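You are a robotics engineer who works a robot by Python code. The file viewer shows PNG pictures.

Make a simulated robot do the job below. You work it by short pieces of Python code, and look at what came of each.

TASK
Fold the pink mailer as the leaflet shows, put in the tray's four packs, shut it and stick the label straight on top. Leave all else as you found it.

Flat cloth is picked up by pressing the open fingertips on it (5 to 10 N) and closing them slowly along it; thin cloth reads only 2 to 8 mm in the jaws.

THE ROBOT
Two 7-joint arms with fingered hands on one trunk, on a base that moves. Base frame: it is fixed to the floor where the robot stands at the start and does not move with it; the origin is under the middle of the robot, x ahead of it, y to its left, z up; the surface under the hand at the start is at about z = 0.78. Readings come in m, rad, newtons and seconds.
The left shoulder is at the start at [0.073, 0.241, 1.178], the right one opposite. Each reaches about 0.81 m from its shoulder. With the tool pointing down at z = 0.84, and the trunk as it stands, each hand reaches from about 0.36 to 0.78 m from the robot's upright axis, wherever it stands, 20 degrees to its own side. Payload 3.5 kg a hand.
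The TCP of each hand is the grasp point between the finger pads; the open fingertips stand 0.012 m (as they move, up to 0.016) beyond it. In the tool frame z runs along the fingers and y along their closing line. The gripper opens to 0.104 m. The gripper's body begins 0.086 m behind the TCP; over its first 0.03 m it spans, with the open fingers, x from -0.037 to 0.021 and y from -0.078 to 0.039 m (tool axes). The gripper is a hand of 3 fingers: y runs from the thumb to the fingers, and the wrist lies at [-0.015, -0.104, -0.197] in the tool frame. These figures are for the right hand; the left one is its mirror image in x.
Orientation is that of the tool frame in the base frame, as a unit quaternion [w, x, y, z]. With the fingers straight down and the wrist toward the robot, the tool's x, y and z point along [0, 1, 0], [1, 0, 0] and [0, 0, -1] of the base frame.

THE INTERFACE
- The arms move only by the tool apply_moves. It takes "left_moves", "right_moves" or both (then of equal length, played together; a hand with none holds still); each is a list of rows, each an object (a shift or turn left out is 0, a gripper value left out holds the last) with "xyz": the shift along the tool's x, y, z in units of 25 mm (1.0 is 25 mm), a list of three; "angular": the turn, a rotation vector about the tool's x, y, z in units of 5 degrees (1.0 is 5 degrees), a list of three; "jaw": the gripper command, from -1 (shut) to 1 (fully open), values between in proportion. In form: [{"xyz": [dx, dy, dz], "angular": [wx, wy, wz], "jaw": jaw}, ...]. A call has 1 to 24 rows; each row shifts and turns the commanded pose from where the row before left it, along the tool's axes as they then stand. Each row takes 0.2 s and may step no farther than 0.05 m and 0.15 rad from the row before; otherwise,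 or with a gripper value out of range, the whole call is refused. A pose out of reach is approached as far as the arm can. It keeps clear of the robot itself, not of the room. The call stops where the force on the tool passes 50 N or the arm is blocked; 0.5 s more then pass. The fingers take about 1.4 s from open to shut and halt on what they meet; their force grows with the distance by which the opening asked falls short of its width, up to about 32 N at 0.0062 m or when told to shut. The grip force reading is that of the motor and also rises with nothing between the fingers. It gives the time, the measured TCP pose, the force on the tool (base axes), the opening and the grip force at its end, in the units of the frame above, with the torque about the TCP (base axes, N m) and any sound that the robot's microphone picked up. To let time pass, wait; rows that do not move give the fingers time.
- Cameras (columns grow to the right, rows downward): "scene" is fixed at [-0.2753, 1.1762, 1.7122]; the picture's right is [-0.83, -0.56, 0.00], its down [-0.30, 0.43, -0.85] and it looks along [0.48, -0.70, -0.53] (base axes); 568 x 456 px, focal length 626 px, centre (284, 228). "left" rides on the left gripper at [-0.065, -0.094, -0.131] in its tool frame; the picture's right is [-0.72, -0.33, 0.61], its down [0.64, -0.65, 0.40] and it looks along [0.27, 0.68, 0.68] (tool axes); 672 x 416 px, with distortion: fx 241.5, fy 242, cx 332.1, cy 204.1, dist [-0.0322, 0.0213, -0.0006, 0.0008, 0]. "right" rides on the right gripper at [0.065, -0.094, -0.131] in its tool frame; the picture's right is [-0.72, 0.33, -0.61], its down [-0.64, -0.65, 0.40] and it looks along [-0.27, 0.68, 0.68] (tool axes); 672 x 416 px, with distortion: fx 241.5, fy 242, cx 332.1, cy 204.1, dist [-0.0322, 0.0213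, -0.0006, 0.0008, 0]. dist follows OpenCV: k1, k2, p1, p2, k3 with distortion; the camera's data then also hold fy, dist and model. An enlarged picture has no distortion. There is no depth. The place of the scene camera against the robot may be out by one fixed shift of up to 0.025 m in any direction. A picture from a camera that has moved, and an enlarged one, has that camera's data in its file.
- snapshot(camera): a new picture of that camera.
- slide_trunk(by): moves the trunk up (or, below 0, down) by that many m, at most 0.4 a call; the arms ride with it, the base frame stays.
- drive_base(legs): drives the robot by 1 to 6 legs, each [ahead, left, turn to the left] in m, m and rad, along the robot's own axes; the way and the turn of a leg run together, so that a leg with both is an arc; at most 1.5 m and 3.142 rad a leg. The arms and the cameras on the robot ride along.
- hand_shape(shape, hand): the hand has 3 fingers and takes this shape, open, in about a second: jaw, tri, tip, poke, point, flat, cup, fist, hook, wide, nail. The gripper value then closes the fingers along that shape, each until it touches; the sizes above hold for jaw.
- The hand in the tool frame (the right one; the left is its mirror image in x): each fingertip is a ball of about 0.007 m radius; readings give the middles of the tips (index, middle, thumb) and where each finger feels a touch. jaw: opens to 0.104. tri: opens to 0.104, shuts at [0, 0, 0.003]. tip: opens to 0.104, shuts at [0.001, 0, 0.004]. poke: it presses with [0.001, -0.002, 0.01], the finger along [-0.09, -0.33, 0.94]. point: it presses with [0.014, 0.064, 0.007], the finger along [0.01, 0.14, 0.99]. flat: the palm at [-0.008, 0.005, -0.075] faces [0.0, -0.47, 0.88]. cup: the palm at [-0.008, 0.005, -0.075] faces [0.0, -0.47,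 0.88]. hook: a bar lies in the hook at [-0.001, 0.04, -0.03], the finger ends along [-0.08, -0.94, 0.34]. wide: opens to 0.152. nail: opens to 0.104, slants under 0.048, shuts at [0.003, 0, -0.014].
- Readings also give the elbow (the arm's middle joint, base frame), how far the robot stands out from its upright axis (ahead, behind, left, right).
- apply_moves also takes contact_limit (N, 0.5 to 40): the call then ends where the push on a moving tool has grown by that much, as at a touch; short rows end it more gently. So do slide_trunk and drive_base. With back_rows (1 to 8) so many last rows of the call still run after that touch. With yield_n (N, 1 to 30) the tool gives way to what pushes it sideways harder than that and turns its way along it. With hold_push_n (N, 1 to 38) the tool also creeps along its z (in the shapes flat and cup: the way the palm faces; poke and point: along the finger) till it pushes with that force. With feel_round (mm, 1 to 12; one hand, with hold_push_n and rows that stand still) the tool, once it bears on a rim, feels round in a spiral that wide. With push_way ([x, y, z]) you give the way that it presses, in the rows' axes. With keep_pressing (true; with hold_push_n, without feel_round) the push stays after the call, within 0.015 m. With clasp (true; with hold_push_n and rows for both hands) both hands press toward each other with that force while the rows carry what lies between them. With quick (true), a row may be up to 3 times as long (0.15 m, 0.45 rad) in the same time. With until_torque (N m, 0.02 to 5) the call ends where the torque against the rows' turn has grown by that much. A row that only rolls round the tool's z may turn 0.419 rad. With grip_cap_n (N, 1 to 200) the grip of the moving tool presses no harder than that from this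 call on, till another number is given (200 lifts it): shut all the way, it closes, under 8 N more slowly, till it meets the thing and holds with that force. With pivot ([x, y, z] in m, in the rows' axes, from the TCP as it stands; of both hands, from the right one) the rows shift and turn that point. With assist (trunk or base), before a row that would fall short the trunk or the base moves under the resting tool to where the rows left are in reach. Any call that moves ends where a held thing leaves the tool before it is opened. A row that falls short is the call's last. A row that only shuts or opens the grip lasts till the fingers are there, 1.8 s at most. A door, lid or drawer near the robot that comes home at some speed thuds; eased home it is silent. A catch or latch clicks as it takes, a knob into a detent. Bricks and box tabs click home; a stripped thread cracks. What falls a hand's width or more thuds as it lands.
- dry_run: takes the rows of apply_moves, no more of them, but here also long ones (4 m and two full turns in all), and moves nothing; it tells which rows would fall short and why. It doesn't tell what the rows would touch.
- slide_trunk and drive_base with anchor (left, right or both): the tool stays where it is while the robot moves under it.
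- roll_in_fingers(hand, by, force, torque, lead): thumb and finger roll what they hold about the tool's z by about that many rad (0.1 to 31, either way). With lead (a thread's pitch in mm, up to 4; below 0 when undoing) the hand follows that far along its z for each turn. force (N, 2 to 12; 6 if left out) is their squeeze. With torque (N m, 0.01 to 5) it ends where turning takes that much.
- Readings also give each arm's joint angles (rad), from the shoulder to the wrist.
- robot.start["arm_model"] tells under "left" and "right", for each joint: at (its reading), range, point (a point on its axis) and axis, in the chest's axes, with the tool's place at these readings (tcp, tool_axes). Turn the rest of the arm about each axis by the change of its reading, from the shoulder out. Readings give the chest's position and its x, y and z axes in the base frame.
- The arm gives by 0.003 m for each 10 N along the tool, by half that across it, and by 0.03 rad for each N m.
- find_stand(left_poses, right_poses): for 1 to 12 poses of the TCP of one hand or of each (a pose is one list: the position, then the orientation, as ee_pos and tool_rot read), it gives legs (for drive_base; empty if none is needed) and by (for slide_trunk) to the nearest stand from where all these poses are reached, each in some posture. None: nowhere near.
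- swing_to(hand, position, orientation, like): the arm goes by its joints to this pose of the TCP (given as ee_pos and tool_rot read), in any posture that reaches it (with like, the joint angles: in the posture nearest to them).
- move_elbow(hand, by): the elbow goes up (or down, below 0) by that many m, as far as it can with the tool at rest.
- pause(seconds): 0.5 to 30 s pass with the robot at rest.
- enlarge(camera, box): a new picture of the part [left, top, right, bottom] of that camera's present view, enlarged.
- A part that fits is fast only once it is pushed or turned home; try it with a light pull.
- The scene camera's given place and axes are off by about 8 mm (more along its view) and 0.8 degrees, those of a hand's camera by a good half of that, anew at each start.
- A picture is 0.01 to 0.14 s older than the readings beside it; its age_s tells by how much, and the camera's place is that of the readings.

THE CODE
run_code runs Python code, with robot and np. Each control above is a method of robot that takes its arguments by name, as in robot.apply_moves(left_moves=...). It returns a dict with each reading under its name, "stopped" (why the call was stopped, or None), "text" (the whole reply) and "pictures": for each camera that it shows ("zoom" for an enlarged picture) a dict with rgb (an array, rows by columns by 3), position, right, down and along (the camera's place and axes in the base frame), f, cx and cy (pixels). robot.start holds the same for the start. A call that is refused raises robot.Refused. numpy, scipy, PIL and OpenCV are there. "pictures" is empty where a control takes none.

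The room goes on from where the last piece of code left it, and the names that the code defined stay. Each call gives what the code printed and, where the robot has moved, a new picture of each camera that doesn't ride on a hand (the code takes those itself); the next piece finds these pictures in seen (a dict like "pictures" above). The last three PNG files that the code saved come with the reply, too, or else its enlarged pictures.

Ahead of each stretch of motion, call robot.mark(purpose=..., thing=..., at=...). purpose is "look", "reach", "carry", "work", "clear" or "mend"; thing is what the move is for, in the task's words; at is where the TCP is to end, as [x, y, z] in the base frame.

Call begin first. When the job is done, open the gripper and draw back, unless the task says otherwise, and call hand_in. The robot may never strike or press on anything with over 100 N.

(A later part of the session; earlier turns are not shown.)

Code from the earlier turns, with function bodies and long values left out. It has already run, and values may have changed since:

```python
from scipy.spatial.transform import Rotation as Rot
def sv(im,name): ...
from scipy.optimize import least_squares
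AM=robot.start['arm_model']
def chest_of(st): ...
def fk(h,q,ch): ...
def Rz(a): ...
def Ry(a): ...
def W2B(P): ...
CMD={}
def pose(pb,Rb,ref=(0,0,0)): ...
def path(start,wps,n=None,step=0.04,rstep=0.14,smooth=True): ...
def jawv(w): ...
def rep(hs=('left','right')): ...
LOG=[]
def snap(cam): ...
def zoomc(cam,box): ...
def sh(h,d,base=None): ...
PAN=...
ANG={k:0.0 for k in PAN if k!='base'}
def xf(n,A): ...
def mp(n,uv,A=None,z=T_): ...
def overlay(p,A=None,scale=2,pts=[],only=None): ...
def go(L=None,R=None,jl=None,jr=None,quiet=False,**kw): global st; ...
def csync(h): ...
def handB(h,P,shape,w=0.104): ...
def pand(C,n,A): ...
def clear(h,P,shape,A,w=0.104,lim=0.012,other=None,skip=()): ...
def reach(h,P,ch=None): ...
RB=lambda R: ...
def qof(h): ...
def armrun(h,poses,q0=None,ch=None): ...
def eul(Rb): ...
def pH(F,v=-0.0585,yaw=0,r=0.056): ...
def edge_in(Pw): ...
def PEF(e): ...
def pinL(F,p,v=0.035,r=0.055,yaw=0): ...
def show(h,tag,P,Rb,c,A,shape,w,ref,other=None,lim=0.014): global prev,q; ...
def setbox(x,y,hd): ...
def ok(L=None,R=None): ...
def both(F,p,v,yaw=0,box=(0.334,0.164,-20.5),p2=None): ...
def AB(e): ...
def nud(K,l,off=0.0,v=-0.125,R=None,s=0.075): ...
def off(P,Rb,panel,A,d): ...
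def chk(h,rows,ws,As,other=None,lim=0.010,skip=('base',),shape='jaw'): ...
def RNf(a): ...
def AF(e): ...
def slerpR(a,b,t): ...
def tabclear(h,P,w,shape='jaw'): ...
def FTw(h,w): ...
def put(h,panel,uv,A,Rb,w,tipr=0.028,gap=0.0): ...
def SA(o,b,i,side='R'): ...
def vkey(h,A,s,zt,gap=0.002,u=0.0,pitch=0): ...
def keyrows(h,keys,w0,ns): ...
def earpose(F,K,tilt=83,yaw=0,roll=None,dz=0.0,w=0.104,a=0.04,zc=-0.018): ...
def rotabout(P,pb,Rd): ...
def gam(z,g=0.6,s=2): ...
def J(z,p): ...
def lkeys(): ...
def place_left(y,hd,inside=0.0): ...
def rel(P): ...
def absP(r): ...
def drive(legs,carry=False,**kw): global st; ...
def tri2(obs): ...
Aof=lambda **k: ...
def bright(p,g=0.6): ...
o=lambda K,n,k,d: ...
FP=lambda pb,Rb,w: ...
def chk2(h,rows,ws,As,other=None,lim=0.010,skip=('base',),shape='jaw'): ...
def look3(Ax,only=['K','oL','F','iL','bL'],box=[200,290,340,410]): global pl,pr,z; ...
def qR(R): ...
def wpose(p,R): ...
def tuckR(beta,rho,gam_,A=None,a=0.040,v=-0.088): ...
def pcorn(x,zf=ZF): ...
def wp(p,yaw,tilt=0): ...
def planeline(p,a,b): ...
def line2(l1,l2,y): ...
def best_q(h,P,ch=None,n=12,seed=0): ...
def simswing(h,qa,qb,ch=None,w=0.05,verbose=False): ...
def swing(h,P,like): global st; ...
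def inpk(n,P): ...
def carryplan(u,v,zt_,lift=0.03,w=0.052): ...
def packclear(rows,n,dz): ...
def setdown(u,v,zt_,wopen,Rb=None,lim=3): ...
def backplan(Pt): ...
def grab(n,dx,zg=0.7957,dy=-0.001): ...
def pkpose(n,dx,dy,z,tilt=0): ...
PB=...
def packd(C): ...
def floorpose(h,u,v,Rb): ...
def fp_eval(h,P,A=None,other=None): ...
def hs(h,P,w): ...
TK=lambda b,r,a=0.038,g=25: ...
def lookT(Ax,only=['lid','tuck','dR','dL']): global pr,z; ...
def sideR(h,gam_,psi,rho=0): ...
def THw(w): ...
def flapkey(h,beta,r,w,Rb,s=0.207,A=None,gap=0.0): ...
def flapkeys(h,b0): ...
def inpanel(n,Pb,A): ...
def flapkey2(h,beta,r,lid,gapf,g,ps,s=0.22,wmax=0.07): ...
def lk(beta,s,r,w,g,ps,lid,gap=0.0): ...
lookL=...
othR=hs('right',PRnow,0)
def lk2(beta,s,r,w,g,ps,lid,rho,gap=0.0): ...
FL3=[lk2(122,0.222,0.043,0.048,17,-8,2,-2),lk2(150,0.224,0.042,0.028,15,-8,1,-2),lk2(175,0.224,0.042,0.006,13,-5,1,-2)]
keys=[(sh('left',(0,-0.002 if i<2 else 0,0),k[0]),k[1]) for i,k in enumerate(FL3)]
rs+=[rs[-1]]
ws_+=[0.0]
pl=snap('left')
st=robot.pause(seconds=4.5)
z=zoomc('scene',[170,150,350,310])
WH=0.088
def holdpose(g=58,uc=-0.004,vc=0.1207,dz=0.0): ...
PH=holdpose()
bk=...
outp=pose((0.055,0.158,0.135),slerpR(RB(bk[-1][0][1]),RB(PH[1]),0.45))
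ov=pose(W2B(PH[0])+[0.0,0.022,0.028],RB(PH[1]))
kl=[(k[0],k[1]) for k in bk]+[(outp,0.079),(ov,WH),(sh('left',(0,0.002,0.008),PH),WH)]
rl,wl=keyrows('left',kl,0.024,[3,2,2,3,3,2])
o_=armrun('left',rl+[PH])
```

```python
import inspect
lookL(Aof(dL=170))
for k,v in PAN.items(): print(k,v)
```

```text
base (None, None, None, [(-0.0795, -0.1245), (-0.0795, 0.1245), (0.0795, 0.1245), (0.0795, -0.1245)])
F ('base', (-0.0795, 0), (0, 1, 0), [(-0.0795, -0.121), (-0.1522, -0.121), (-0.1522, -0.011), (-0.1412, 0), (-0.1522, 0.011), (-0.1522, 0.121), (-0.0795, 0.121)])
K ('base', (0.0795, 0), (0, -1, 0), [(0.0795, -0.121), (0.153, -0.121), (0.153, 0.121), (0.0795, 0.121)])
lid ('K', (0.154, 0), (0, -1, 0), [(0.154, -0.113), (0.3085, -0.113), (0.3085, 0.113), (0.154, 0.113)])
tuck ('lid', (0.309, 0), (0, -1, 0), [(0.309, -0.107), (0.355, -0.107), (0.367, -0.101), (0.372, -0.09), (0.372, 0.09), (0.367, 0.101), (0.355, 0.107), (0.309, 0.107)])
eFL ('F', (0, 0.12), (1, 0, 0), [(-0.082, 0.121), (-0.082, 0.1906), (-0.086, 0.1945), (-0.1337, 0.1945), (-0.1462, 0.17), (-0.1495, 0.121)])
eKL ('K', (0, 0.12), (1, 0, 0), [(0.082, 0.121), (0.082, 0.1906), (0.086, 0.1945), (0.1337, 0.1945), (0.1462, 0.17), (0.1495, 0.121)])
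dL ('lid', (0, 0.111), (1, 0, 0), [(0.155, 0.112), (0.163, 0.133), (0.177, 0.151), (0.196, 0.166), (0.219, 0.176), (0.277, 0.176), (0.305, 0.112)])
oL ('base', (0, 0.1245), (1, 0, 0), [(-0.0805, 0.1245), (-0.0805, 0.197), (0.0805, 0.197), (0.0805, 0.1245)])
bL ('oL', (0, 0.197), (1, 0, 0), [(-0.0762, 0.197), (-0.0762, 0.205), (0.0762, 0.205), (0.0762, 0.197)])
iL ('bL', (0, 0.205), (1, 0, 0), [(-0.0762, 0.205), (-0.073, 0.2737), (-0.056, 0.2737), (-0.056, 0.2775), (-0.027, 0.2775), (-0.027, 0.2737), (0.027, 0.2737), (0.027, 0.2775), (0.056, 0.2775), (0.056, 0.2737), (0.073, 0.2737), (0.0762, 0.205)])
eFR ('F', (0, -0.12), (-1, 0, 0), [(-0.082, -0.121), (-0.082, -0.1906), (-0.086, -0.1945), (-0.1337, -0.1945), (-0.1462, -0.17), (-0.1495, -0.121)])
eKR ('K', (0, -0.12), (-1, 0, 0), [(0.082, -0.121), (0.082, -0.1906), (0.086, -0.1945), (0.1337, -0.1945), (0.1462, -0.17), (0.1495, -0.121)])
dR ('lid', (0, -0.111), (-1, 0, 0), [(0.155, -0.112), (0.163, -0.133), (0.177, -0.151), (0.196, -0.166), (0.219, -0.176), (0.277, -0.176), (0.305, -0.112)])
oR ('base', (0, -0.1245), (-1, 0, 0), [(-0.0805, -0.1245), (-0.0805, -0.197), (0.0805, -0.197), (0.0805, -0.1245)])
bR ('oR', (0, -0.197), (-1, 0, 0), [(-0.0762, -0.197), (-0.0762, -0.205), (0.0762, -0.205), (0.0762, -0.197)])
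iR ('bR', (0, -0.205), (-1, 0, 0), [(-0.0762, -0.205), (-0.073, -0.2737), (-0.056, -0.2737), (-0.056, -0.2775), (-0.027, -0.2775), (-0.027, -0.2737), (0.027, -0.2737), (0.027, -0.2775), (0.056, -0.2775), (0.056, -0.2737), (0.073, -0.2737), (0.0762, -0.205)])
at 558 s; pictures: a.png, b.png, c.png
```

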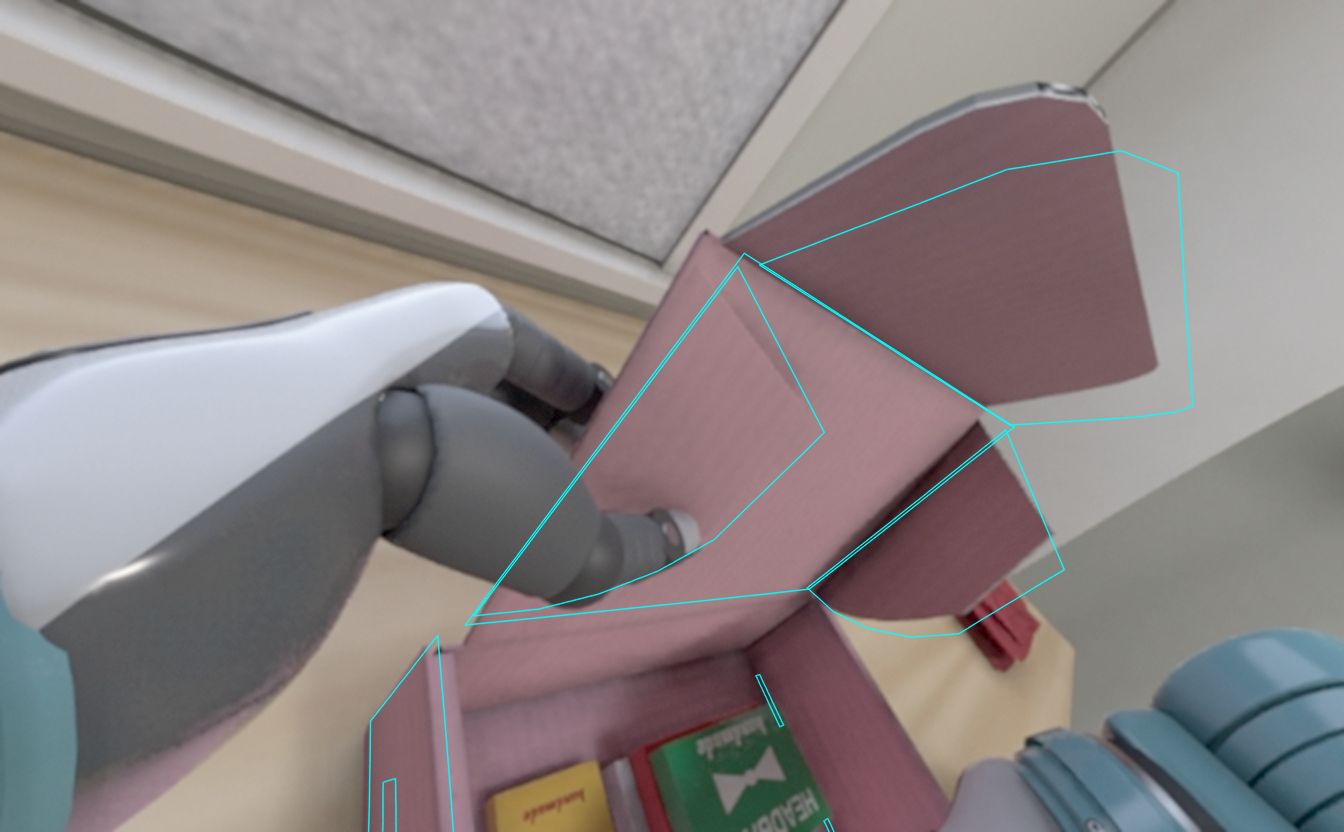

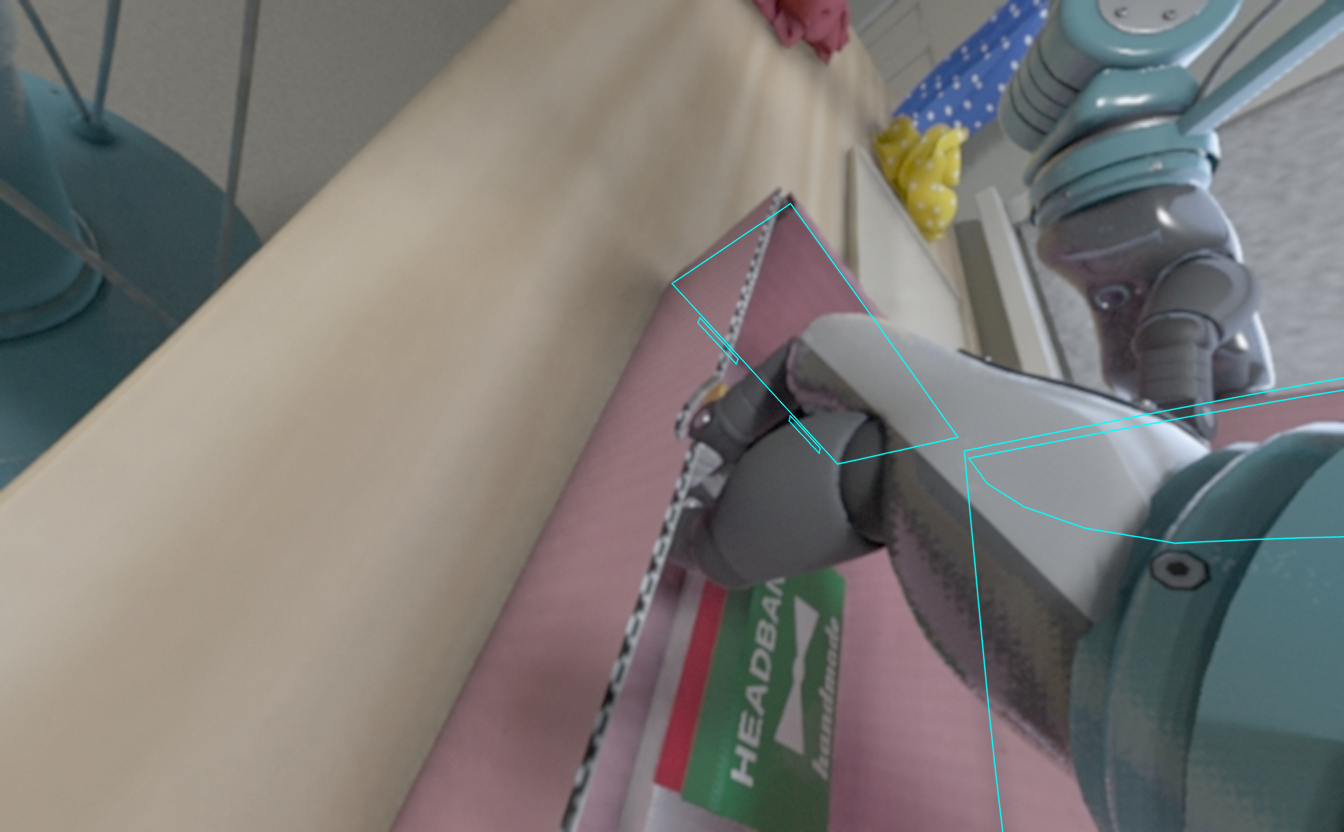

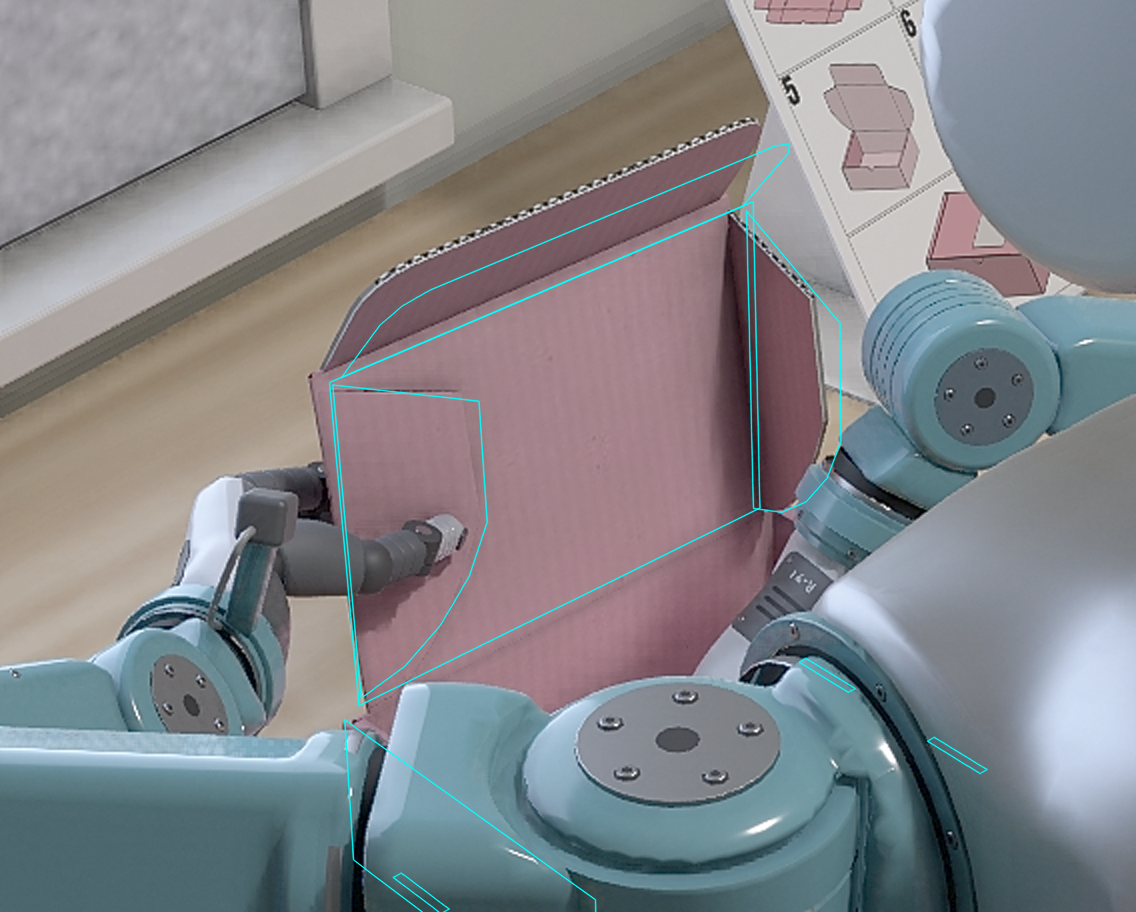

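```python
print([k for k in st.keys()])
def base_of(s):
    for k in s:
        if 'base' in k: return k
bk=[k for k in st if 'base' in k]; print(bk,[st[k] for k in bk])
last=None
for i,s in enumerate(LOG):
    try: c=chest_of(s)
    except Exception as e: continue
    z_=round(float(c[0][2]),3)
    if last is None or abs(z_-last)>0.008:
        print(i,s['time'],np.round(c[0],3),np.round(c[1][:,0],3),[s[k] for k in bk]); last=z_
```

```text
['stopped', 'text', 'time', 'left_ee_pos', 'left_tool_rot', 'left_ft_force', 'left_mean force', 'left_moment', 'left_gripper_width', 'left_finger_force', 'left_shape', 'left_fingertips', 'left_touch', 'left_joint angles', 'left_elbow', 'right_ee_pos', 'right_tool_rot', 'right_ft_force', 'right_mean force', 'right_still pressing with', 'right_moment', 'right_gripper_width', 'right_finger_force', 'right_shape', 'right_fingertips', 'right_touch', 'right_joint angles', 'right_elbow', 'trunk travel left (down, up)', 'robot x, y, heading', 'stands out', 'chest position', 'chest axes', 'pictures']
[] []
0 5.0 [0.023 0.248 1.183] [ 0.956 -0.255 -0.148] []
49 142.9 [-0.052  0.268  1.118] [ 0.945 -0.252 -0.209] []
at 558 s; pictures: none, as the robot has not moved
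```

```python
def relchest(s):
    x,y,hd=s['robot x, y, heading']; c=chest_of(s); Rb=Rz(np.degrees(hd)); return Rb.T@(c[0]-np.array([x,y,0])),Rb.T@c[1]
for s in (robot.start,LOG[0],LOG[49],st):
    p,R=relchest(s); print(np.round(p,3),np.round(np.degrees(np.arcsin(-R[2,0])),1),s['trunk travel left (down, up)'],s['robot x, y, heading'])
def chest_at(dz,back=0.0):
    p0,R0=relchest(robot.start); p1,R1=relchest(st); t=dz/(p0[2]-p1[2])
    a0=np.degrees(np.arcsin(-R0[2,0])); a1=np.degrees(np.arcsin(-R1[2,0]))
    x,y,hd=st['robot x, y, heading']; Rb=Rz(np.degrees(hd))
    return Rb@(p1+(p0-p1)*t-np.array([back,0,0]))+np.array([x,y,0]),Rb@Ry(a1+(a0-a1)*t)
for dz in (0,0.07,0.1):
    ch=chest_at(dz); print(dz,np.round(W2B(ch[0]+ch[1]@np.array([0.02,0.2405,0])),3),np.round(W2B(ch[0]+ch[1]@np.array([0.02,-0.2405,0])),3))
print(packd, PB)
print(st['left_fingertips'],st['left_touch'],st['left_ft_force'])
```

```text
[0.054 0.003 1.182] 8.5 [-0.275, 0.479] [-0.0008, -0.0025, -0.001]
[0.055 0.002 1.183] 8.5 [-0.275, 0.479] [-0.0301, 0.2599, -0.261]
[0.075 0.    1.118] 12.1 [-0.211, 0.543] [-0.1246, 0.2878, -0.263]
[0.076 0.003 1.114] 12.2 [-0.209, 0.545] [-0.0331, 0.379, -0.438]
0 [-0.342  0.307  0.33 ] [-0.433 -0.165  0.33 ]
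0.07 [-0.365  0.312  0.401] [-0.455 -0.16   0.401]
0.1 [-0.374  0.314  0.432] [-0.464 -0.158  0.432]
<function packd at 0x7ff11b4422a0> [((0.012, -0.0305, 0.0086), (0.028, 0.0545, 0.0058)), ((0.012, -0.028, 0.021), (0.0283, 0.045, 0.0068)), ((0.0107, -0.028, 0.0335), (0.0266, 0.0446, 0.0058)), ((0.006, 0.0565, 0.0076), (0.0395, 0.0245, 0.0048))]
[[-0.0067, 0.0119, 0.003], [0.0113, 0.0119, 0.0028], [0.0003, -0.0102, 0.0025]] [[-0.0068, 0.0059, 0.0036], None, [0.0009, -0.005, 0.0024]] [-0.6, 1.9, -0.8]
at 558 s; pictures: none, as the robot has not moved
```

```python
def holdR(g=58,uc=-0.004,vc=-0.1207,dz=0.0,WH=0.08):
    ti=np.array([0.0056,0.007+0.0515*WH/0.104,0.0035]); tt=THw(WH)
    def f(x):
        Rb=sideR('right',g,x[0],x[1]); a=Rb@ti; b=Rb@tt; return [(a[1]-b[1])*100,((a[2]-0.0072)-(b[2]-0.0080))*100]
    x=least_squares(f,[0,0]).x; Rb=sideR('right',g,*x)
    return pose((uc,vc,0.0753+0.0076+dz),Rb,(ti+tt)/2)
csync('right')
CH=chest_at(0.07)
R_up=(CMD['right'][0]+np.array([0,0,0.07]),CMD['right'][1])
q0=armrun('right',[R_up],ch=CH)[0]['q']; print('q up',np.round(q0,2))
for g in (58,50,42):
    P=holdR(g); rows=path(R_up,[holdR(g,dz=0.03),P])
    rr=armrun('right',rows,q0=q0,ch=CH)
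    print(g,len(rows),'reach',reach('right',P,CH),'m',[round(r['m'],2) for r in rr][::2],'ep',round(max(r['ep'] for r in rr),4),np.round(rr[-1]['q'],2),np.round(W2B(rr[-1]['pts'][3]),2))
    for lid,tk in ((2,40),(20,40),(35,40),(45,40),(55,40),(65,40),(67,103),(79,103),(93,85)):
        print('   ',lid,[x for x in clear('right',P,'jaw',Aof(lid=lid,tuck=tk),w=0.08,lim=0.012) if x[2] in('lid','tuck','dR')][:4])
    print('   ',clear('right',P,'jaw',ANG,w=0.08,lim=0.004))
```

```text
q up [ 1.11  0.43 -1.2   1.73  1.27 -1.18 -0.58]
58 13 reach 0.386 m [np.float64(0.77), np.float64(0.74), np.float64(0.7), np.float64(0.66), np.float64(0.63), np.float64(0.59), np.float64(0.62)] ep 0.0 [ 0.7   0.75 -0.77  1.9   0.89 -0.95  0.87] [-0.35 -0.37  0.21]
    2 [(9, 'index', 'dR')]
    20 [(5, 'index', 'dR')]
    35 [(4, 'index', 'dR')]
    45 [(4, 'index', 'dR'), (10, 'index', 'lid')]
    55 [(3, 'index', 'dR'), (7, 'index', 'lid'), (11, 'thumb', 'dR')]
    65 [(3, 'index', 'dR'), (5, 'index', 'lid'), (5, 'thumb', 'dR')]
    67 [(2, 'index', 'dR'), (4, 'index', 'lid'), (5, 'thumb', 'dR')]
    79 [(1, 'index', 'lid'), (2, 'index', 'dR'), (3, 'thumb', 'dR'), (10, 'thumb', 'lid')]
    93 [(2, 'thumb', 'lid'), (3, 'index', 'lid'), (4, 'thumb', 'dR'), (5, 'index', 'dR')]
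    [(0, 'index', 'bR'), (0, 'thumb', 'bR'), (2, 'index', 'oR'), (2, 'thumb', 'iR'), (2, 'thumb', 'oR'), (3, 'index', 'iR'), (3, 'middle', 'oR'), (3, 'thumb', 'eFR')]
50 14 reach 0.398 m [np.float64(0.78), np.float64(0.76), np.float64(0.74), np.float64(0.72), np.float64(0.69), np.float64(0.66), np.float64(0.62)] ep 0.0 [ 0.67  0.78 -0.76  1.84  1.06 -0.81  0.79] [-0.36 -0.38  0.21]
    2 [(10, 'index', 'dR')]
    20 [(5, 'index', 'dR')]
    35 [(4, 'index', 'dR')]
    45 [(4, 'index', 'dR')]
    55 [(3, 'index', 'dR'), (9, 'index', 'lid'), (11, 'thumb', 'dR')]
    65 [(3, 'index', 'dR'), (5, 'thumb', 'dR'), (6, 'index', 'lid')]
    67 [(2, 'index', 'dR'), (5, 'index', 'lid'), (5, 'thumb', 'dR')]
    79 [(1, 'index', 'lid'), (2, 'index', 'dR'), (3, 'thumb', 'dR')]
    93 [(2, 'thumb', 'lid'), (3, 'index', 'lid'), (4, 'thumb', 'dR'), (5, 'index', 'dR')]
    [(0, 'index', 'bR'), (0, 'thumb', 'bR'), (2, 'index', 'oR'), (2, 'middle', 'oR'), (2, 'thumb', 'iR'), (2, 'thumb', 'oR'), (3, 'index', 'iR'), (3, 'thumb', 'eFR'), (4, 'middle', 'bR'), (4, 'middle', 'eKR')]
42 14 reach 0.412 m [np.float64(0.79), np.float64(0.79), np.float64(0.78), np.float64(0.77), np.float64(0.75), np.float64(0.72), np.float64(0.68)] ep 0.0 [ 0.65  0.8  -0.76  1.77  1.27 -0.68  0.67] [-0.37 -0.38  0.22]
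    2 [(11, 'index', 'dR')]
    20 [(5, 'index', 'dR')]
    35 [(4, 'index', 'dR')]
    45 [(4, 'index', 'dR')]
    55 [(3, 'index', 'dR'), (11, 'index', 'lid'), (11, 'thumb', 'dR')]
    65 [(3, 'index', 'dR'), (5, 'thumb', 'dR'), (6, 'index', 'lid')]
    67 [(2, 'index', 'dR'), (5, 'thumb', 'dR'), (6, 'index', 'lid')]
    79 [(1, 'index', 'lid'), (2, 'index', 'dR'), (3, 'thumb', 'dR')]
    93 [(2, 'thumb', 'lid'), (3, 'index', 'lid'), (4, 'thumb', 'dR'), (5, 'index', 'dR')]
    [(0, 'index', 'bR'), (0, 'middle', 'oR'), (0, 'thumb', 'bR'), (2, 'index', 'oR'), (2, 'middle', 'bR'), (2, 'middle', 'eKR'), (2, 'thumb', 'iR'), (2, 'thumb', 'oR'), (3, 'index', 'iR'), (3, 'thumb', 'eFR')]
at 558 s; pictures: scene
```

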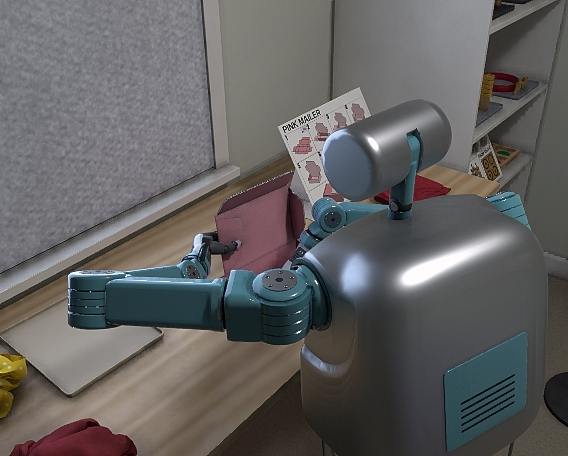

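```python
def fkey(lid,b,v,w,g,ps,rho,gap=0.0,tuck=40):
    """left fingers on the lid's outer face, b below the tuck crease"""
    A=Aof(lid=lid,tuck=tuck); Rb=sideR('left',g,ps,rho); Rn,_=xf('lid',A); c=mp('lid',(0.309-b,v),A,z=0); d=0.007
    for _ in range(8):
        P=pose(c-Rn[:,2]*d,Rb,FTw('left',w)); C,r,N=handB('left',P,'jaw',w); m_=(N=='index')|(N=='middle')
        d-=(pand(C[m_],'lid',A)-r[m_]).min()
    return pose(c-Rn[:,2]*(d+gap),Rb,FTw('left',w)),w,A
def ckey(lid,beta,a,b,v,g,ps=0,tgap=0.0):
    A=Aof(lid=lid,tuck=beta); Rt,tt=xf('tuck',A)
    def f(x):
        P,w,_=fkey(lid,b,v,x[1]/1000,g,ps,x[0],tuck=beta); T=W2B(P[0]+P[1]@THw(w)); q=Rt.T@(T-tt)
        return [(q[0]-0.309-a)*1000,(q[2]+0.0078+tgap)*1000]
    x=least_squares(f,[10,55]).x; P,w,_=fkey(lid,b,v,x[1]/1000,g,ps,x[0],tuck=beta)
    return P,w,A,x[0]
HR=hs('right',holdR(54),0.08)
def show(P,w,A,tag=''):
    C,r,N=handB('left',P,'jaw',w); tip=[np.round(inpanel(n,C[N==k][0],A)*1000).tolist() for k,n in(('index','lid'),('middle','lid'),('thumb','tuck'))]
    print(tag,np.round(W2B(P[0]),3),round(w,3),'reach',reach('left',P,CH),tip,[x for x in clear('left',P,'jaw',A,w=w,lim=0.008,other=HR)])
for g in (30,45):
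  print('g',g)
  for lid in (0,20,40,55,65):
    for v in (0.075,0.04):
        show(*fkey(lid,0.025,v,0.104,g,0,0),tag=f'lid{lid} v{v}')
  for lid,beta in ((65,40),(66,60),(66,80),(67,103),(72,103),(77,103)):
    P,w,A,rho=ckey(lid,beta,0.035,0.025,0.04,g); show(P,w,A,tag=f'lid{lid} b{beta} rho{rho:.0f}')
```

```text
g 30
lid0 v0.075 [0.044 0.077 0.209] 0.104 reach 0.328 [[292.0, 71.0, -9.0], [277.0, 79.0, -11.0], [356.0, 75.0, 101.0]] [(0, 'index', 'lid'), (0, 'index', 'tuck'), (4, 'middle', 'lid'), (5, 'index', 'dL'), (6, 'middle', 'dL')]
lid0 v0.04 [0.073 0.042 0.208] 0.104 reach 0.363 [[292.0, 36.0, -38.0], [277.0, 44.0, -40.0], [337.0, 40.0, 78.0]] [(0, 'middle', 'lid'), (1, 'palm', 'tuck'), (1, 'palm2', 'lid'), (3, 'middle', 'tuck'), (4, 'middle', 'dL'), (4, 'palm2', 'dL'), (4, 'palm2', 'tuck'), (6, 'thumb', 'tuck'), (8, 'index', 'tuck')]
lid20 v0.075 [-0.003  0.077  0.208] 0.104 reach 0.286 [[292.0, 71.0, -10.0], [277.0, 79.0, -7.0], [384.0, 75.0, 71.0]] [(0, 'middle', 'lid'), (3, 'index', 'lid'), (8, 'index', 'tuck')]
lid20 v0.04 [0.009 0.042 0.211] 0.104 reach 0.304 [[292.0, 36.0, -23.0], [277.0, 44.0, -19.0], [376.0, 40.0, 62.0]] [(0, 'middle', 'lid'), (0, 'middle', 'tuck'), (0, 'thumb', 'tuck'), (4, 'middle', 'dL'), (6, 'palm2', 'tuck')]
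lid40 v0.075 [-0.043  0.077  0.192] 0.104 reach 0.257 [[290.0, 71.0, -15.0], [278.0, 79.0, -7.0], [397.0, 75.0, 32.0]] [(0, 'middle', 'lid')]
lid40 v0.04 [-0.043  0.042  0.192] 0.104 reach 0.267 [[290.0, 36.0, -15.0], [278.0, 44.0, -7.0], [397.0, 40.0, 32.0]] [(0, 'middle', 'lid'), (2, 'middle', 'tuck'), (3, 'thumb', 'tuck'), (7, 'middle', 'dL')]
lid55 v0.075 [-0.069  0.077  0.171] 0.104 reach 0.247 [[289.0, 71.0, -18.0], [279.0, 79.0, -7.0], [398.0, 75.0, -0.0]] [(0, 'middle', 'lid')]
lid55 v0.04 [-0.069  0.042  0.171] 0.104 reach 0.258 [[289.0, 36.0, -18.0], [279.0, 44.0, -7.0], [398.0, 40.0, -0.0]] [(0, 'middle', 'lid')]
lid65 v0.075 [-0.083  0.077  0.154] 0.104 reach 0.247 [[288.0, 71.0, -20.0], [280.0, 79.0, -7.0], [395.0, 75.0, -21.0]] [(0, 'middle', 'lid')]
lid65 v0.04 [-0.083  0.042  0.154] 0.104 reach 0.258 [[288.0, 36.0, -20.0], [280.0, 44.0, -7.0], [395.0, 40.0, -21.0]] [(0, 'middle', 'lid')]
lid65 b40 rho2 [-0.056  0.042  0.153] 0.051 reach 0.277 [[288.0, 36.0, -20.0], [280.0, 44.0, -7.0], [344.0, 40.0, -8.0]] [(0, 'middle', 'lid'), (0, 'thumb', 'tuck')]
lid66 b60 rho14 [-0.057  0.042  0.144] 0.05 reach 0.287 [[289.0, 36.0, -18.0], [279.0, 44.0, -7.0], [344.0, 40.0, -8.0]] [(0, 'middle', 'lid'), (0, 'thumb', 'tuck')]
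lid66 b80 rho24 [-0.055  0.042  0.138] 0.046 reach 0.305 [[290.0, 36.0, -16.0], [278.0, 44.0, -7.0], [344.0, 40.0, -8.0]] [(0, 'middle', 'lid'), (0, 'thumb', 'tuck')]
lid67 b103 rho38 [-0.052  0.042  0.13 ] 0.04 reach 0.335 [[291.0, 36.0, -13.0], [278.0, 44.0, -7.0], [344.0, 39.0, -8.0]] [(0, 'middle', 'lid'), (0, 'thumb', 'tuck'), (6, 'index', 'lid')]
lid72 b103 rho43 [-0.056  0.042  0.118] 0.04 reach 0.353 [[291.0, 36.0, -13.0], [278.0, 44.0, -7.0], [344.0, 39.0, -8.0]] [(0, 'middle', 'lid'), (0, 'thumb', 'tuck'), (6, 'index', 'lid')]
lid77 b103 rho48 [-0.059  0.042  0.106] 0.04 reach 0.372 [[291.0, 36.0, -13.0], [278.0, 44.0, -7.0], [344.0, 39.0, -8.0]] [(0, 'middle', 'lid'), (0, 'thumb', 'tuck'), (3, 'thumb', 'F'), (6, 'index', 'lid')]
g 45
lid0 v0.075 [0.042 0.075 0.21 ] 0.104 reach 0.321 [[290.0, 70.0, -7.0], [278.0, 80.0, -9.0], [357.0, 74.0, 102.0]] [(-1, 'index', 'tuck'), (0, 'index', 'lid'), (0, 'middle', 'lid'), (3, 'middle', 'dL'), (3, 'middle', 'tuck')]
lid0 v0.04 [0.049 0.04  0.209] 0.104 reach 0.338 [[290.0, 34.0, -14.0], [278.0, 45.0, -16.0], [352.0, 39.0, 97.0]] [(-10, 'palm', 'tuck'), (-9, 'middle', 'tuck'), (-9, 'palm2', 'tuck'), (-2, 'index', 'tuck'), (0, 'middle', 'lid'), (6, 'index', 'lid')]
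lid20 v0.075 [-0.003  0.075  0.208] 0.104 reach 0.279 [[290.0, 70.0, -10.0], [278.0, 80.0, -7.0], [384.0, 74.0, 72.0]] [(0, 'middle', 'lid'), (3, 'index', 'lid')]
lid20 v0.04 [-0.003  0.04   0.208] 0.104 reach 0.292 [[290.0, 34.0, -10.0], [278.0, 45.0, -7.0], [384.0, 39.0, 72.0]] [(0, 'middle', 'lid'), (3, 'index', 'lid'), (3, 'palm2', 'tuck'), (4, 'middle', 'tuck'), (7, 'thumb', 'tuck')]
lid40 v0.075 [-0.044  0.075  0.192] 0.104 reach 0.248 [[290.0, 70.0, -14.0], [279.0, 80.0, -7.0], [398.0, 74.0, 32.0]] [(0, 'middle', 'lid'), (7, 'index', 'lid')]
lid40 v0.04 [-0.044  0.04   0.192] 0.104 reach 0.262 [[290.0, 34.0, -14.0], [279.0, 45.0, -7.0], [398.0, 39.0, 32.0]] [(0, 'middle', 'lid'), (7, 'index', 'lid')]
lid55 v0.075 [-0.069  0.075  0.171] 0.104 reach 0.234 [[288.0, 70.0, -16.0], [280.0, 80.0, -7.0], [399.0, 74.0, 1.0]] [(0, 'middle', 'lid')]
lid55 v0.04 [-0.069  0.04   0.171] 0.104 reach 0.249 [[288.0, 34.0, -16.0], [280.0, 45.0, -7.0], [399.0, 39.0, 1.0]] [(0, 'middle', 'lid')]
lid65 v0.075 [-0.083  0.075  0.154] 0.104 reach 0.231 [[288.0, 70.0, -17.0], [281.0, 80.0, -7.0], [396.0, 74.0, -20.0]] [(0, 'middle', 'lid')]
lid65 v0.04 [-0.083  0.04   0.154] 0.104 reach 0.246 [[288.0, 34.0, -17.0], [281.0, 45.0, -7.0], [396.0, 39.0, -20.0]] [(0, 'middle', 'lid')]
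lid65 b40 rho1 [-0.057  0.04   0.153] 0.05 reach 0.265 [[287.0, 34.0, -17.0], [281.0, 45.0, -7.0], [344.0, 39.0, -8.0]] [(0, 'middle', 'lid'), (0, 'thumb', 'tuck')]
lid66 b60 rho13 [-0.058  0.04   0.144] 0.049 reach 0.265 [[288.0, 34.0, -16.0], [280.0, 45.0, -7.0], [344.0, 39.0, -8.0]] [(0, 'middle', 'lid'), (0, 'thumb', 'tuck')]
lid66 b80 rho24 [-0.056  0.04   0.138] 0.046 reach 0.276 [[289.0, 34.0, -14.0], [279.0, 45.0, -7.0], [344.0, 39.0, -8.0]] [(0, 'middle', 'lid'), (0, 'thumb', 'tuck'), (7, 'index', 'lid')]
lid67 b103 rho38 [-0.052  0.04   0.13 ] 0.039 reach 0.304 [[290.0, 34.0, -12.0], [279.0, 45.0, -7.0], [344.0, 39.0, -8.0]] [(0, 'middle', 'lid'), (0, 'thumb', 'tuck'), (5, 'index', 'lid')]
lid72 b103 rho43 [-0.056  0.04   0.118] 0.039 reach 0.321 [[290.0, 34.0, -12.0], [279.0, 45.0, -7.0], [344.0, 39.0, -8.0]] [(0, 'middle', 'lid'), (0, 'thumb', 'tuck'), (5, 'index', 'lid')]
lid77 b103 rho48 [-0.059  0.04   0.106] 0.039 reach 0.341 [[290.0, 34.0, -12.0], [279.0, 45.0, -7.0], [344.0, 39.0, -8.0]] [(0, 'middle', 'lid'), (0, 'thumb', 'tuck'), (5, 'index', 'lid'), (5, 'thumb', 'F')]
at 558 s; pictures: none, as the robot has not moved
```

```python
CH=chest_at(0.075)
keysP=[(-2,0.082,0.104,22,-8,-5),(10,0.078,0.104,24,-8,-6),(20,0.074,0.104,26,-9,-7),(30,0.068,0.104,28,-10,-8),(40,0.062,0.104,28,-11,-9),(48,0.056,0.100,28,-12,-9),(55,0.050,0.088,28,-11,-8),(60,0.046,0.072,28,-9,-7),(64,0.044,0.058,28,-7,-5)]
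PP=[]
for lid,v,w,g,ps,rho in keysP:
    P,w,A=fkey(lid,0.025,v,w,g,ps,rho); show(P,w,A,tag=f'lid{lid}'); PP.append(P)
for lid,beta,ps in ((65,40,-6),(66,60,-4),(66,80,-2),(67,103,0),(72,103,0),(77,103,0)):
    P,w,A,rho=ckey(lid,beta,0.036,0.025,0.044,28,ps); show(P,w,A,tag=f'lid{lid} b{beta} rho{rho:.0f}'); PP.append(P)
P0,_,_=fkey(-2,0.025,0.082,0.104,22,-8,-5,gap=0.004)
Prel=(P0[0]-np.array([0,0,0.072]),P0[1])
rr=armrun('left',path(CMD['left'],[Prel])); q1=rr[-1]['q']; print(np.round(q1,2))
rr=armrun('left',PP,q0=q1,ch=CH)
for r in rr: print(np.round(r['q'],2),round(r['m'],2),r['j'],round(r['ep'],4),np.round(W2B(r['pts'][3]),2))
HRnow=hs('right',CMD['right'],0.0)
print(np.round(W2B(Prel[0]),3),clear('left',Prel,'jaw',Aof(lid=-2),w=0.104,lim=0.02,other=HRnow))
```

```text
lid-2 [0.048 0.092 0.214] 0.104 reach 0.365 [[292.0, 80.0, -7.0], [276.0, 85.0, -9.0], [361.0, 99.0, 98.0]] [(0, 'index', 'lid'), (2, 'middle', 'lid'), (4, 'index', 'tuck'), (5, 'index', 'dL')]
lid10 [0.02  0.088 0.216] 0.104 reach 0.338 [[292.0, 75.0, -9.0], [277.0, 81.0, -7.0], [379.0, 94.0, 78.0]] [(0, 'middle', 'lid'), (2, 'index', 'lid')]
lid20 [-0.     0.085  0.215] 0.104 reach 0.321 [[292.0, 71.0, -11.0], [277.0, 77.0, -7.0], [389.0, 92.0, 58.0]] [(0, 'middle', 'lid'), (4, 'index', 'lid')]
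lid30 [-0.021  0.08   0.21 ] 0.104 reach 0.307 [[291.0, 65.0, -14.0], [278.0, 72.0, -7.0], [395.0, 88.0, 35.0]] [(0, 'middle', 'lid'), (7, 'index', 'lid')]
lid40 [-0.04   0.075  0.201] 0.104 reach 0.297 [[290.0, 58.0, -16.0], [278.0, 66.0, -7.0], [397.0, 84.0, 12.0]] [(0, 'middle', 'lid')]
lid48 [-0.052  0.069  0.191] 0.1 reach 0.294 [[290.0, 52.0, -18.0], [279.0, 60.0, -7.0], [392.0, 79.0, -4.0]] [(0, 'middle', 'lid')]
lid55 [-0.058  0.061  0.179] 0.088 reach 0.292 [[289.0, 46.0, -19.0], [280.0, 54.0, -7.0], [379.0, 69.0, -14.0]] [(0, 'middle', 'lid'), (8, 'thumb', 'tuck')]
lid60 [-0.058  0.054  0.169] 0.072 reach 0.292 [[288.0, 42.0, -20.0], [280.0, 50.0, -7.0], [362.0, 59.0, -17.0]] [(0, 'middle', 'lid')]
lid64 [-0.057  0.05   0.159] 0.058 reach 0.293 [[288.0, 40.0, -20.0], [280.0, 48.0, -7.0], [348.0, 52.0, -16.0]] [(0, 'middle', 'lid')]
lid65 b40 rho2 [-0.057  0.049  0.153] 0.052 reach 0.294 [[288.0, 40.0, -19.0], [280.0, 47.0, -7.0], [345.0, 51.0, -8.0]] [(0, 'middle', 'lid'), (0, 'thumb', 'tuck')]
lid66 b60 rho14 [-0.058  0.048  0.144] 0.051 reach 0.301 [[290.0, 40.0, -18.0], [279.0, 47.0, -7.0], [345.0, 48.0, -8.0]] [(0, 'middle', 'lid'), (0, 'thumb', 'tuck')]
lid66 b80 rho25 [-0.056  0.047  0.138] 0.047 reach 0.317 [[290.0, 40.0, -16.0], [278.0, 47.0, -7.0], [345.0, 46.0, -8.0]] [(0, 'middle', 'lid'), (0, 'thumb', 'tuck')]
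lid67 b103 rho39 [-0.052  0.046  0.13 ] 0.04 reach 0.346 [[291.0, 40.0, -13.0], [277.0, 48.0, -7.0], [345.0, 44.0, -8.0]] [(0, 'middle', 'lid'), (0, 'thumb', 'tuck'), (6, 'index', 'lid')]
lid72 b103 rho44 [-0.056  0.046  0.118] 0.04 reach 0.364 [[291.0, 40.0, -13.0], [277.0, 48.0, -7.0], [345.0, 44.0, -8.0]] [(0, 'middle', 'lid'), (0, 'thumb', 'tuck'), (6, 'index', 'lid')]
lid77 b103 rho49 [-0.059  0.046  0.105] 0.04 reach 0.383 [[291.0, 40.0, -13.0], [277.0, 48.0, -7.0], [345.0, 44.0, -8.0]] [(0, 'middle', 'lid'), (0, 'thumb', 'tuck'), (2, 'thumb', 'F'), (6, 'index', 'lid')]
[ 2.04  0.98 -2.33  2.07  2.27  0.27  0.65]
[ 1.9   0.96 -2.26  1.99  2.2   0.22  0.72] 0.31 2 0.0 [-0.13  0.51  0.43]
[ 2.07  0.91 -2.44  2.11  2.37  0.32  0.62] 0.13 2 0.0 [-0.13  0.5   0.46]
[ 2.15  0.87 -2.53  2.17  2.44  0.36  0.57] 0.04 2 0.0 [-0.13  0.49  0.47]
[ 2.18  0.83 -2.57  2.23  2.54  0.39  0.49] 0.0 2 0.0 [-0.13  0.48  0.48]
[ 2.15  0.82 -2.57  2.27  2.56  0.42  0.45] 0.0 2 0.0 [-0.12  0.48  0.48]
[ 2.11  0.8  -2.56  2.29  2.55  0.46  0.44] 0.0 2 0.0 [-0.12  0.47  0.47]
[ 2.05  0.76 -2.56  2.29  2.55  0.56  0.41] 0.01 2 0.0 [-0.11  0.46  0.46]
[ 2.    0.71 -2.55  2.29  2.58  0.66  0.39] 0.02 2 0.0 [-0.1   0.45  0.45]
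[ 1.95  0.68 -2.54  2.29  2.58  0.77  0.36] 0.02 2 0.0 [-0.09  0.44  0.44]
[ 1.87  0.66 -2.54  2.29  2.5   0.92  0.3 ] 0.03 2 0.0 [-0.09  0.44  0.42]
[ 1.74  0.62 -2.54  2.26  2.37  1.15  0.17] 0.03 2 0.0 [-0.08  0.42  0.39]
[ 1.63  0.57 -2.53  2.19  2.25  1.33  0.06] 0.03 2 0.0 [-0.08  0.41  0.36]
[ 1.51  0.5  -2.53  2.07  2.1   1.51 -0.06] 0.03 2 0.0 [-0.08  0.39  0.33]
[ 1.45  0.47 -2.55  1.99  2.03  1.58 -0.1 ] 0.02 2 0.0 [-0.09  0.38  0.31]
[ 1.39  0.44 -2.55  1.91  1.97  1.63 -0.12] 0.01 2 0.0 [-0.09  0.38  0.3 ]
[0.052 0.092 0.141] [(11, 'index', 'lid'), (12, 'middle', 'lid'), (14, 'index', 'dL'), (17, 'thumb', 'dL')]
at 558 s; pictures: none, as the robot has not moved
```

```python
print(np.array(AM['left']['range']))
for i in (0,4,8,12,14):
    print(i,best_q('left',PP[i],ch=CH,n=16)[:5])
```

```text
[[-1.1519  2.9671]
 [-0.4014  2.5656]
 [-2.5656  2.5656]
 [ 0.0349  2.5133]
 [-2.8623  2.8623]
 [-2.0071  2.0071]
 [-3.002   3.002 ]]
0 [(0.53, [0.8, 0.95, -0.85, 1.99, -1.97, 0.47, -1.82], [0.35, 0.72, 1.04]), (0.53, [0.57, 0.76, -0.51, 1.99, 1.17, -0.7, 1.15], [0.33, 0.7, 0.99]), (0.53, [0.52, 0.68, -0.4, 1.99, -1.99, 0.8, -2.05], [0.31, 0.69, 0.97]), (0.52, [1.28, 1.06, -1.47, 1.99, 0.89, -0.21, 1.8], [0.38, 0.73, 1.12]), (0.52, [1.02, 1.03, -1.15, 1.99, 1.1, -0.33, 1.5], [0.37, 0.73, 1.08])]
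4 [(0.24, [1.11, 1.08, -1.32, 2.27, 0.72, -0.5, 1.91], [0.37, 0.74, 1.1]), (0.24, [0.85, 1.03, -1.02, 2.27, 0.84, -0.6, 1.71], [0.35, 0.74, 1.06]), (0.24, [0.71, 0.97, -0.85, 2.27, -2.25, 0.68, -1.54], [0.34, 0.73, 1.04]), (0.24, [0.67, 0.95, -0.8, 2.27, -2.24, 0.7, -1.57], [0.34, 0.73, 1.03]), (0.24, [0.64, 0.93, -0.75, 2.27, -2.23, 0.73, -1.6], [0.33, 0.73, 1.02])]
8 [(0.22, [0.79, 0.95, -1.18, 2.29, 0.27, -0.61, 2.08], [0.35, 0.72, 1.04]), (0.22, [0.53, 0.85, -0.87, 2.29, 0.45, -0.68, 1.77], [0.31, 0.72, 0.99]), (0.22, [0.46, 0.8, -0.78, 2.29, -2.64, 0.72, -1.48], [0.3, 0.72, 0.98]), (0.22, [0.44, 0.79, -0.76, 2.29, -2.63, 0.72, -1.49], [0.3, 0.71, 0.98]), (0.22, [0.32, 0.68, -0.61, 2.29, -2.55, 0.8, -1.68], [0.27, 0.7, 0.95])]
12 [(0.45, [0.51, 0.81, -1.29, 2.07, 1.78, 0.68, -0.41], [0.3, 0.71, 0.98]), (0.45, [0.14, 0.65, -0.81, 2.07, 1.71, 0.34, -0.54], [0.22, 0.71, 0.93]), (0.45, [-0.09, 0.38, -0.47, 2.07, 0.93, -0.03, 0.05], [0.14, 0.68, 0.9]), (0.44, [-0.08, 0.4, -0.49, 2.07, -0.07, -0.02, 1.06], [0.14, 0.68, 0.9]), (0.44, [-0.08, 0.4, -0.49, 2.07, -0.24, -0.02, 1.23], [0.15, 0.68, 0.9])]
14 [(0.61, [0.19, 0.65, -0.95, 1.91, 1.15, 0.52, -0.11], [0.23, 0.71, 0.93]), (0.61, [0.08, 0.58, -0.79, 1.91, 0.94, 0.41, 0.03], [0.2, 0.7, 0.92]), (0.61, [0.03, 0.53, -0.72, 1.91, 0.79, 0.36, 0.15], [0.19, 0.7, 0.92]), (0.61, [-0.04, 0.45, -0.6, 1.91, 0.45, 0.29, 0.43], [0.16, 0.69, 0.91]), (0.61, [-0.07, 0.4, -0.54, 1.91, 0.22, 0.27, 0.63], [0.15, 0.68, 0.9])]
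at 558 s; pictures: none, as the robot has not moved
```

```python
def bestmargin(h,P,ch,q0):
    rg=np.array(AM[h]['range'])
    def f(q):
        pp,RR,_=fk(h,q,ch); m=np.minimum(q-rg[:,0],rg[:,1]-q)
        return np.r_[pp-P[0],0.2*Rot.from_matrix(RR@P[1].T).as_rotvec(),0.004*np.maximum(0.9-m,0)**2,0.0005*(q-q0)]
    s=least_squares(f,np.clip(q0,rg[:,0]+.01,rg[:,1]-.01),bounds=(rg[:,0],rg[:,1]),max_nfev=80); q=s.x
    return round(float(np.minimum(q-rg[:,0],rg[:,1]-q).min()),2),np.round(q,2),round(float(np.linalg.norm(s.fun[:3])),4)
qs=np.array([1.9,0.85,-2.2,2.2,2.3,0.5,0.5])
for dz,back in ((0.075,0),(0,0.12),(0.075,0.08)):
    ch=chest_at(dz,back); print('dz',dz,'back',back)
    for g,ps,rho in ((28,-11,-9),(15,-11,-9),(15,-11,0),(20,-15,8),(10,-10,5),(40,-15,0)):
        P=fkey(45,0.025,0.06,0.104,g,ps,rho)[0]; print('  ',g,ps,rho,reach('left',P,ch),*bestmargin('left',P,ch,qs))
```

```text
dz 0.075 back 0
   28 -11 -9 0.292 0.09 [ 2.06  0.88 -2.47  2.29  2.69  0.42  0.26] 0.0001
   15 -11 -9 0.306 0.28 [ 1.6   1.06 -2.08  2.24  2.39  0.34  0.4 ] 0.0
   15 -11 0 0.313 0.3 [ 1.35  1.08 -1.89  2.21  2.17  0.38  0.37] 0.0
   20 -15 8 0.323 0.35 [ 1.32  1.09 -1.86  2.17  1.98  0.34  0.37] 0.0
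   10 -10 5 0.329 0.37 [ 1.23  1.05 -1.86  2.14  1.81  0.49  0.62] 0.0
   40 -15 0 0.283 0.0 [ 2.16  0.78 -2.57  2.33  2.79  0.51  0.01] 0.0001
dz 0 back 0.12
   28 -11 -9 0.365 0.12 [ 2.34  0.74 -2.44  1.99  2.42  0.11  0.8 ] 0.0001
   15 -11 -9 0.367 0.46 [ 1.98  0.93 -2.11  1.98  2.29  0.12  0.81] 0.0
   15 -11 0 0.365 0.52 [ 1.78  0.96 -1.95  1.99  2.22  0.19  0.64] 0.0
   20 -15 8 0.373 0.56 [ 1.61  0.99 -1.75  1.95  2.    0.09  0.61] 0.0
   10 -10 5 0.371 0.55 [ 1.59  0.97 -1.82  1.96  1.89  0.29  0.85] 0.0
   40 -15 0 0.359 0.0 [ 2.45  0.64 -2.57  2.01  2.55  0.17  0.52] 0.0001
dz 0.075 back 0.08
   28 -11 -9 0.366 0.2 [ 2.    0.78 -2.37  1.98  2.5   0.22  0.54] 0.0001
   15 -11 -9 0.377 0.58 [ 1.54  0.94 -1.91  1.94  2.17  0.15  0.7 ] 0.0
   15 -11 0 0.38 0.59 [ 1.41  0.95 -1.83  1.92  1.9   0.25  0.76] 0.0
   20 -15 8 0.39 0.64 [ 1.42  0.94 -1.86  1.88  1.6   0.27  0.9 ] 0.0
   10 -10 5 0.393 0.65 [ 1.35  0.91 -1.86  1.86  1.62  0.42  0.98] 0.0
   40 -15 0 0.358 0.06 [ 2.12  0.68 -2.5   2.02  2.62  0.3   0.27] 0.0001
at 558 s; pictures: none, as the robot has not moved
```

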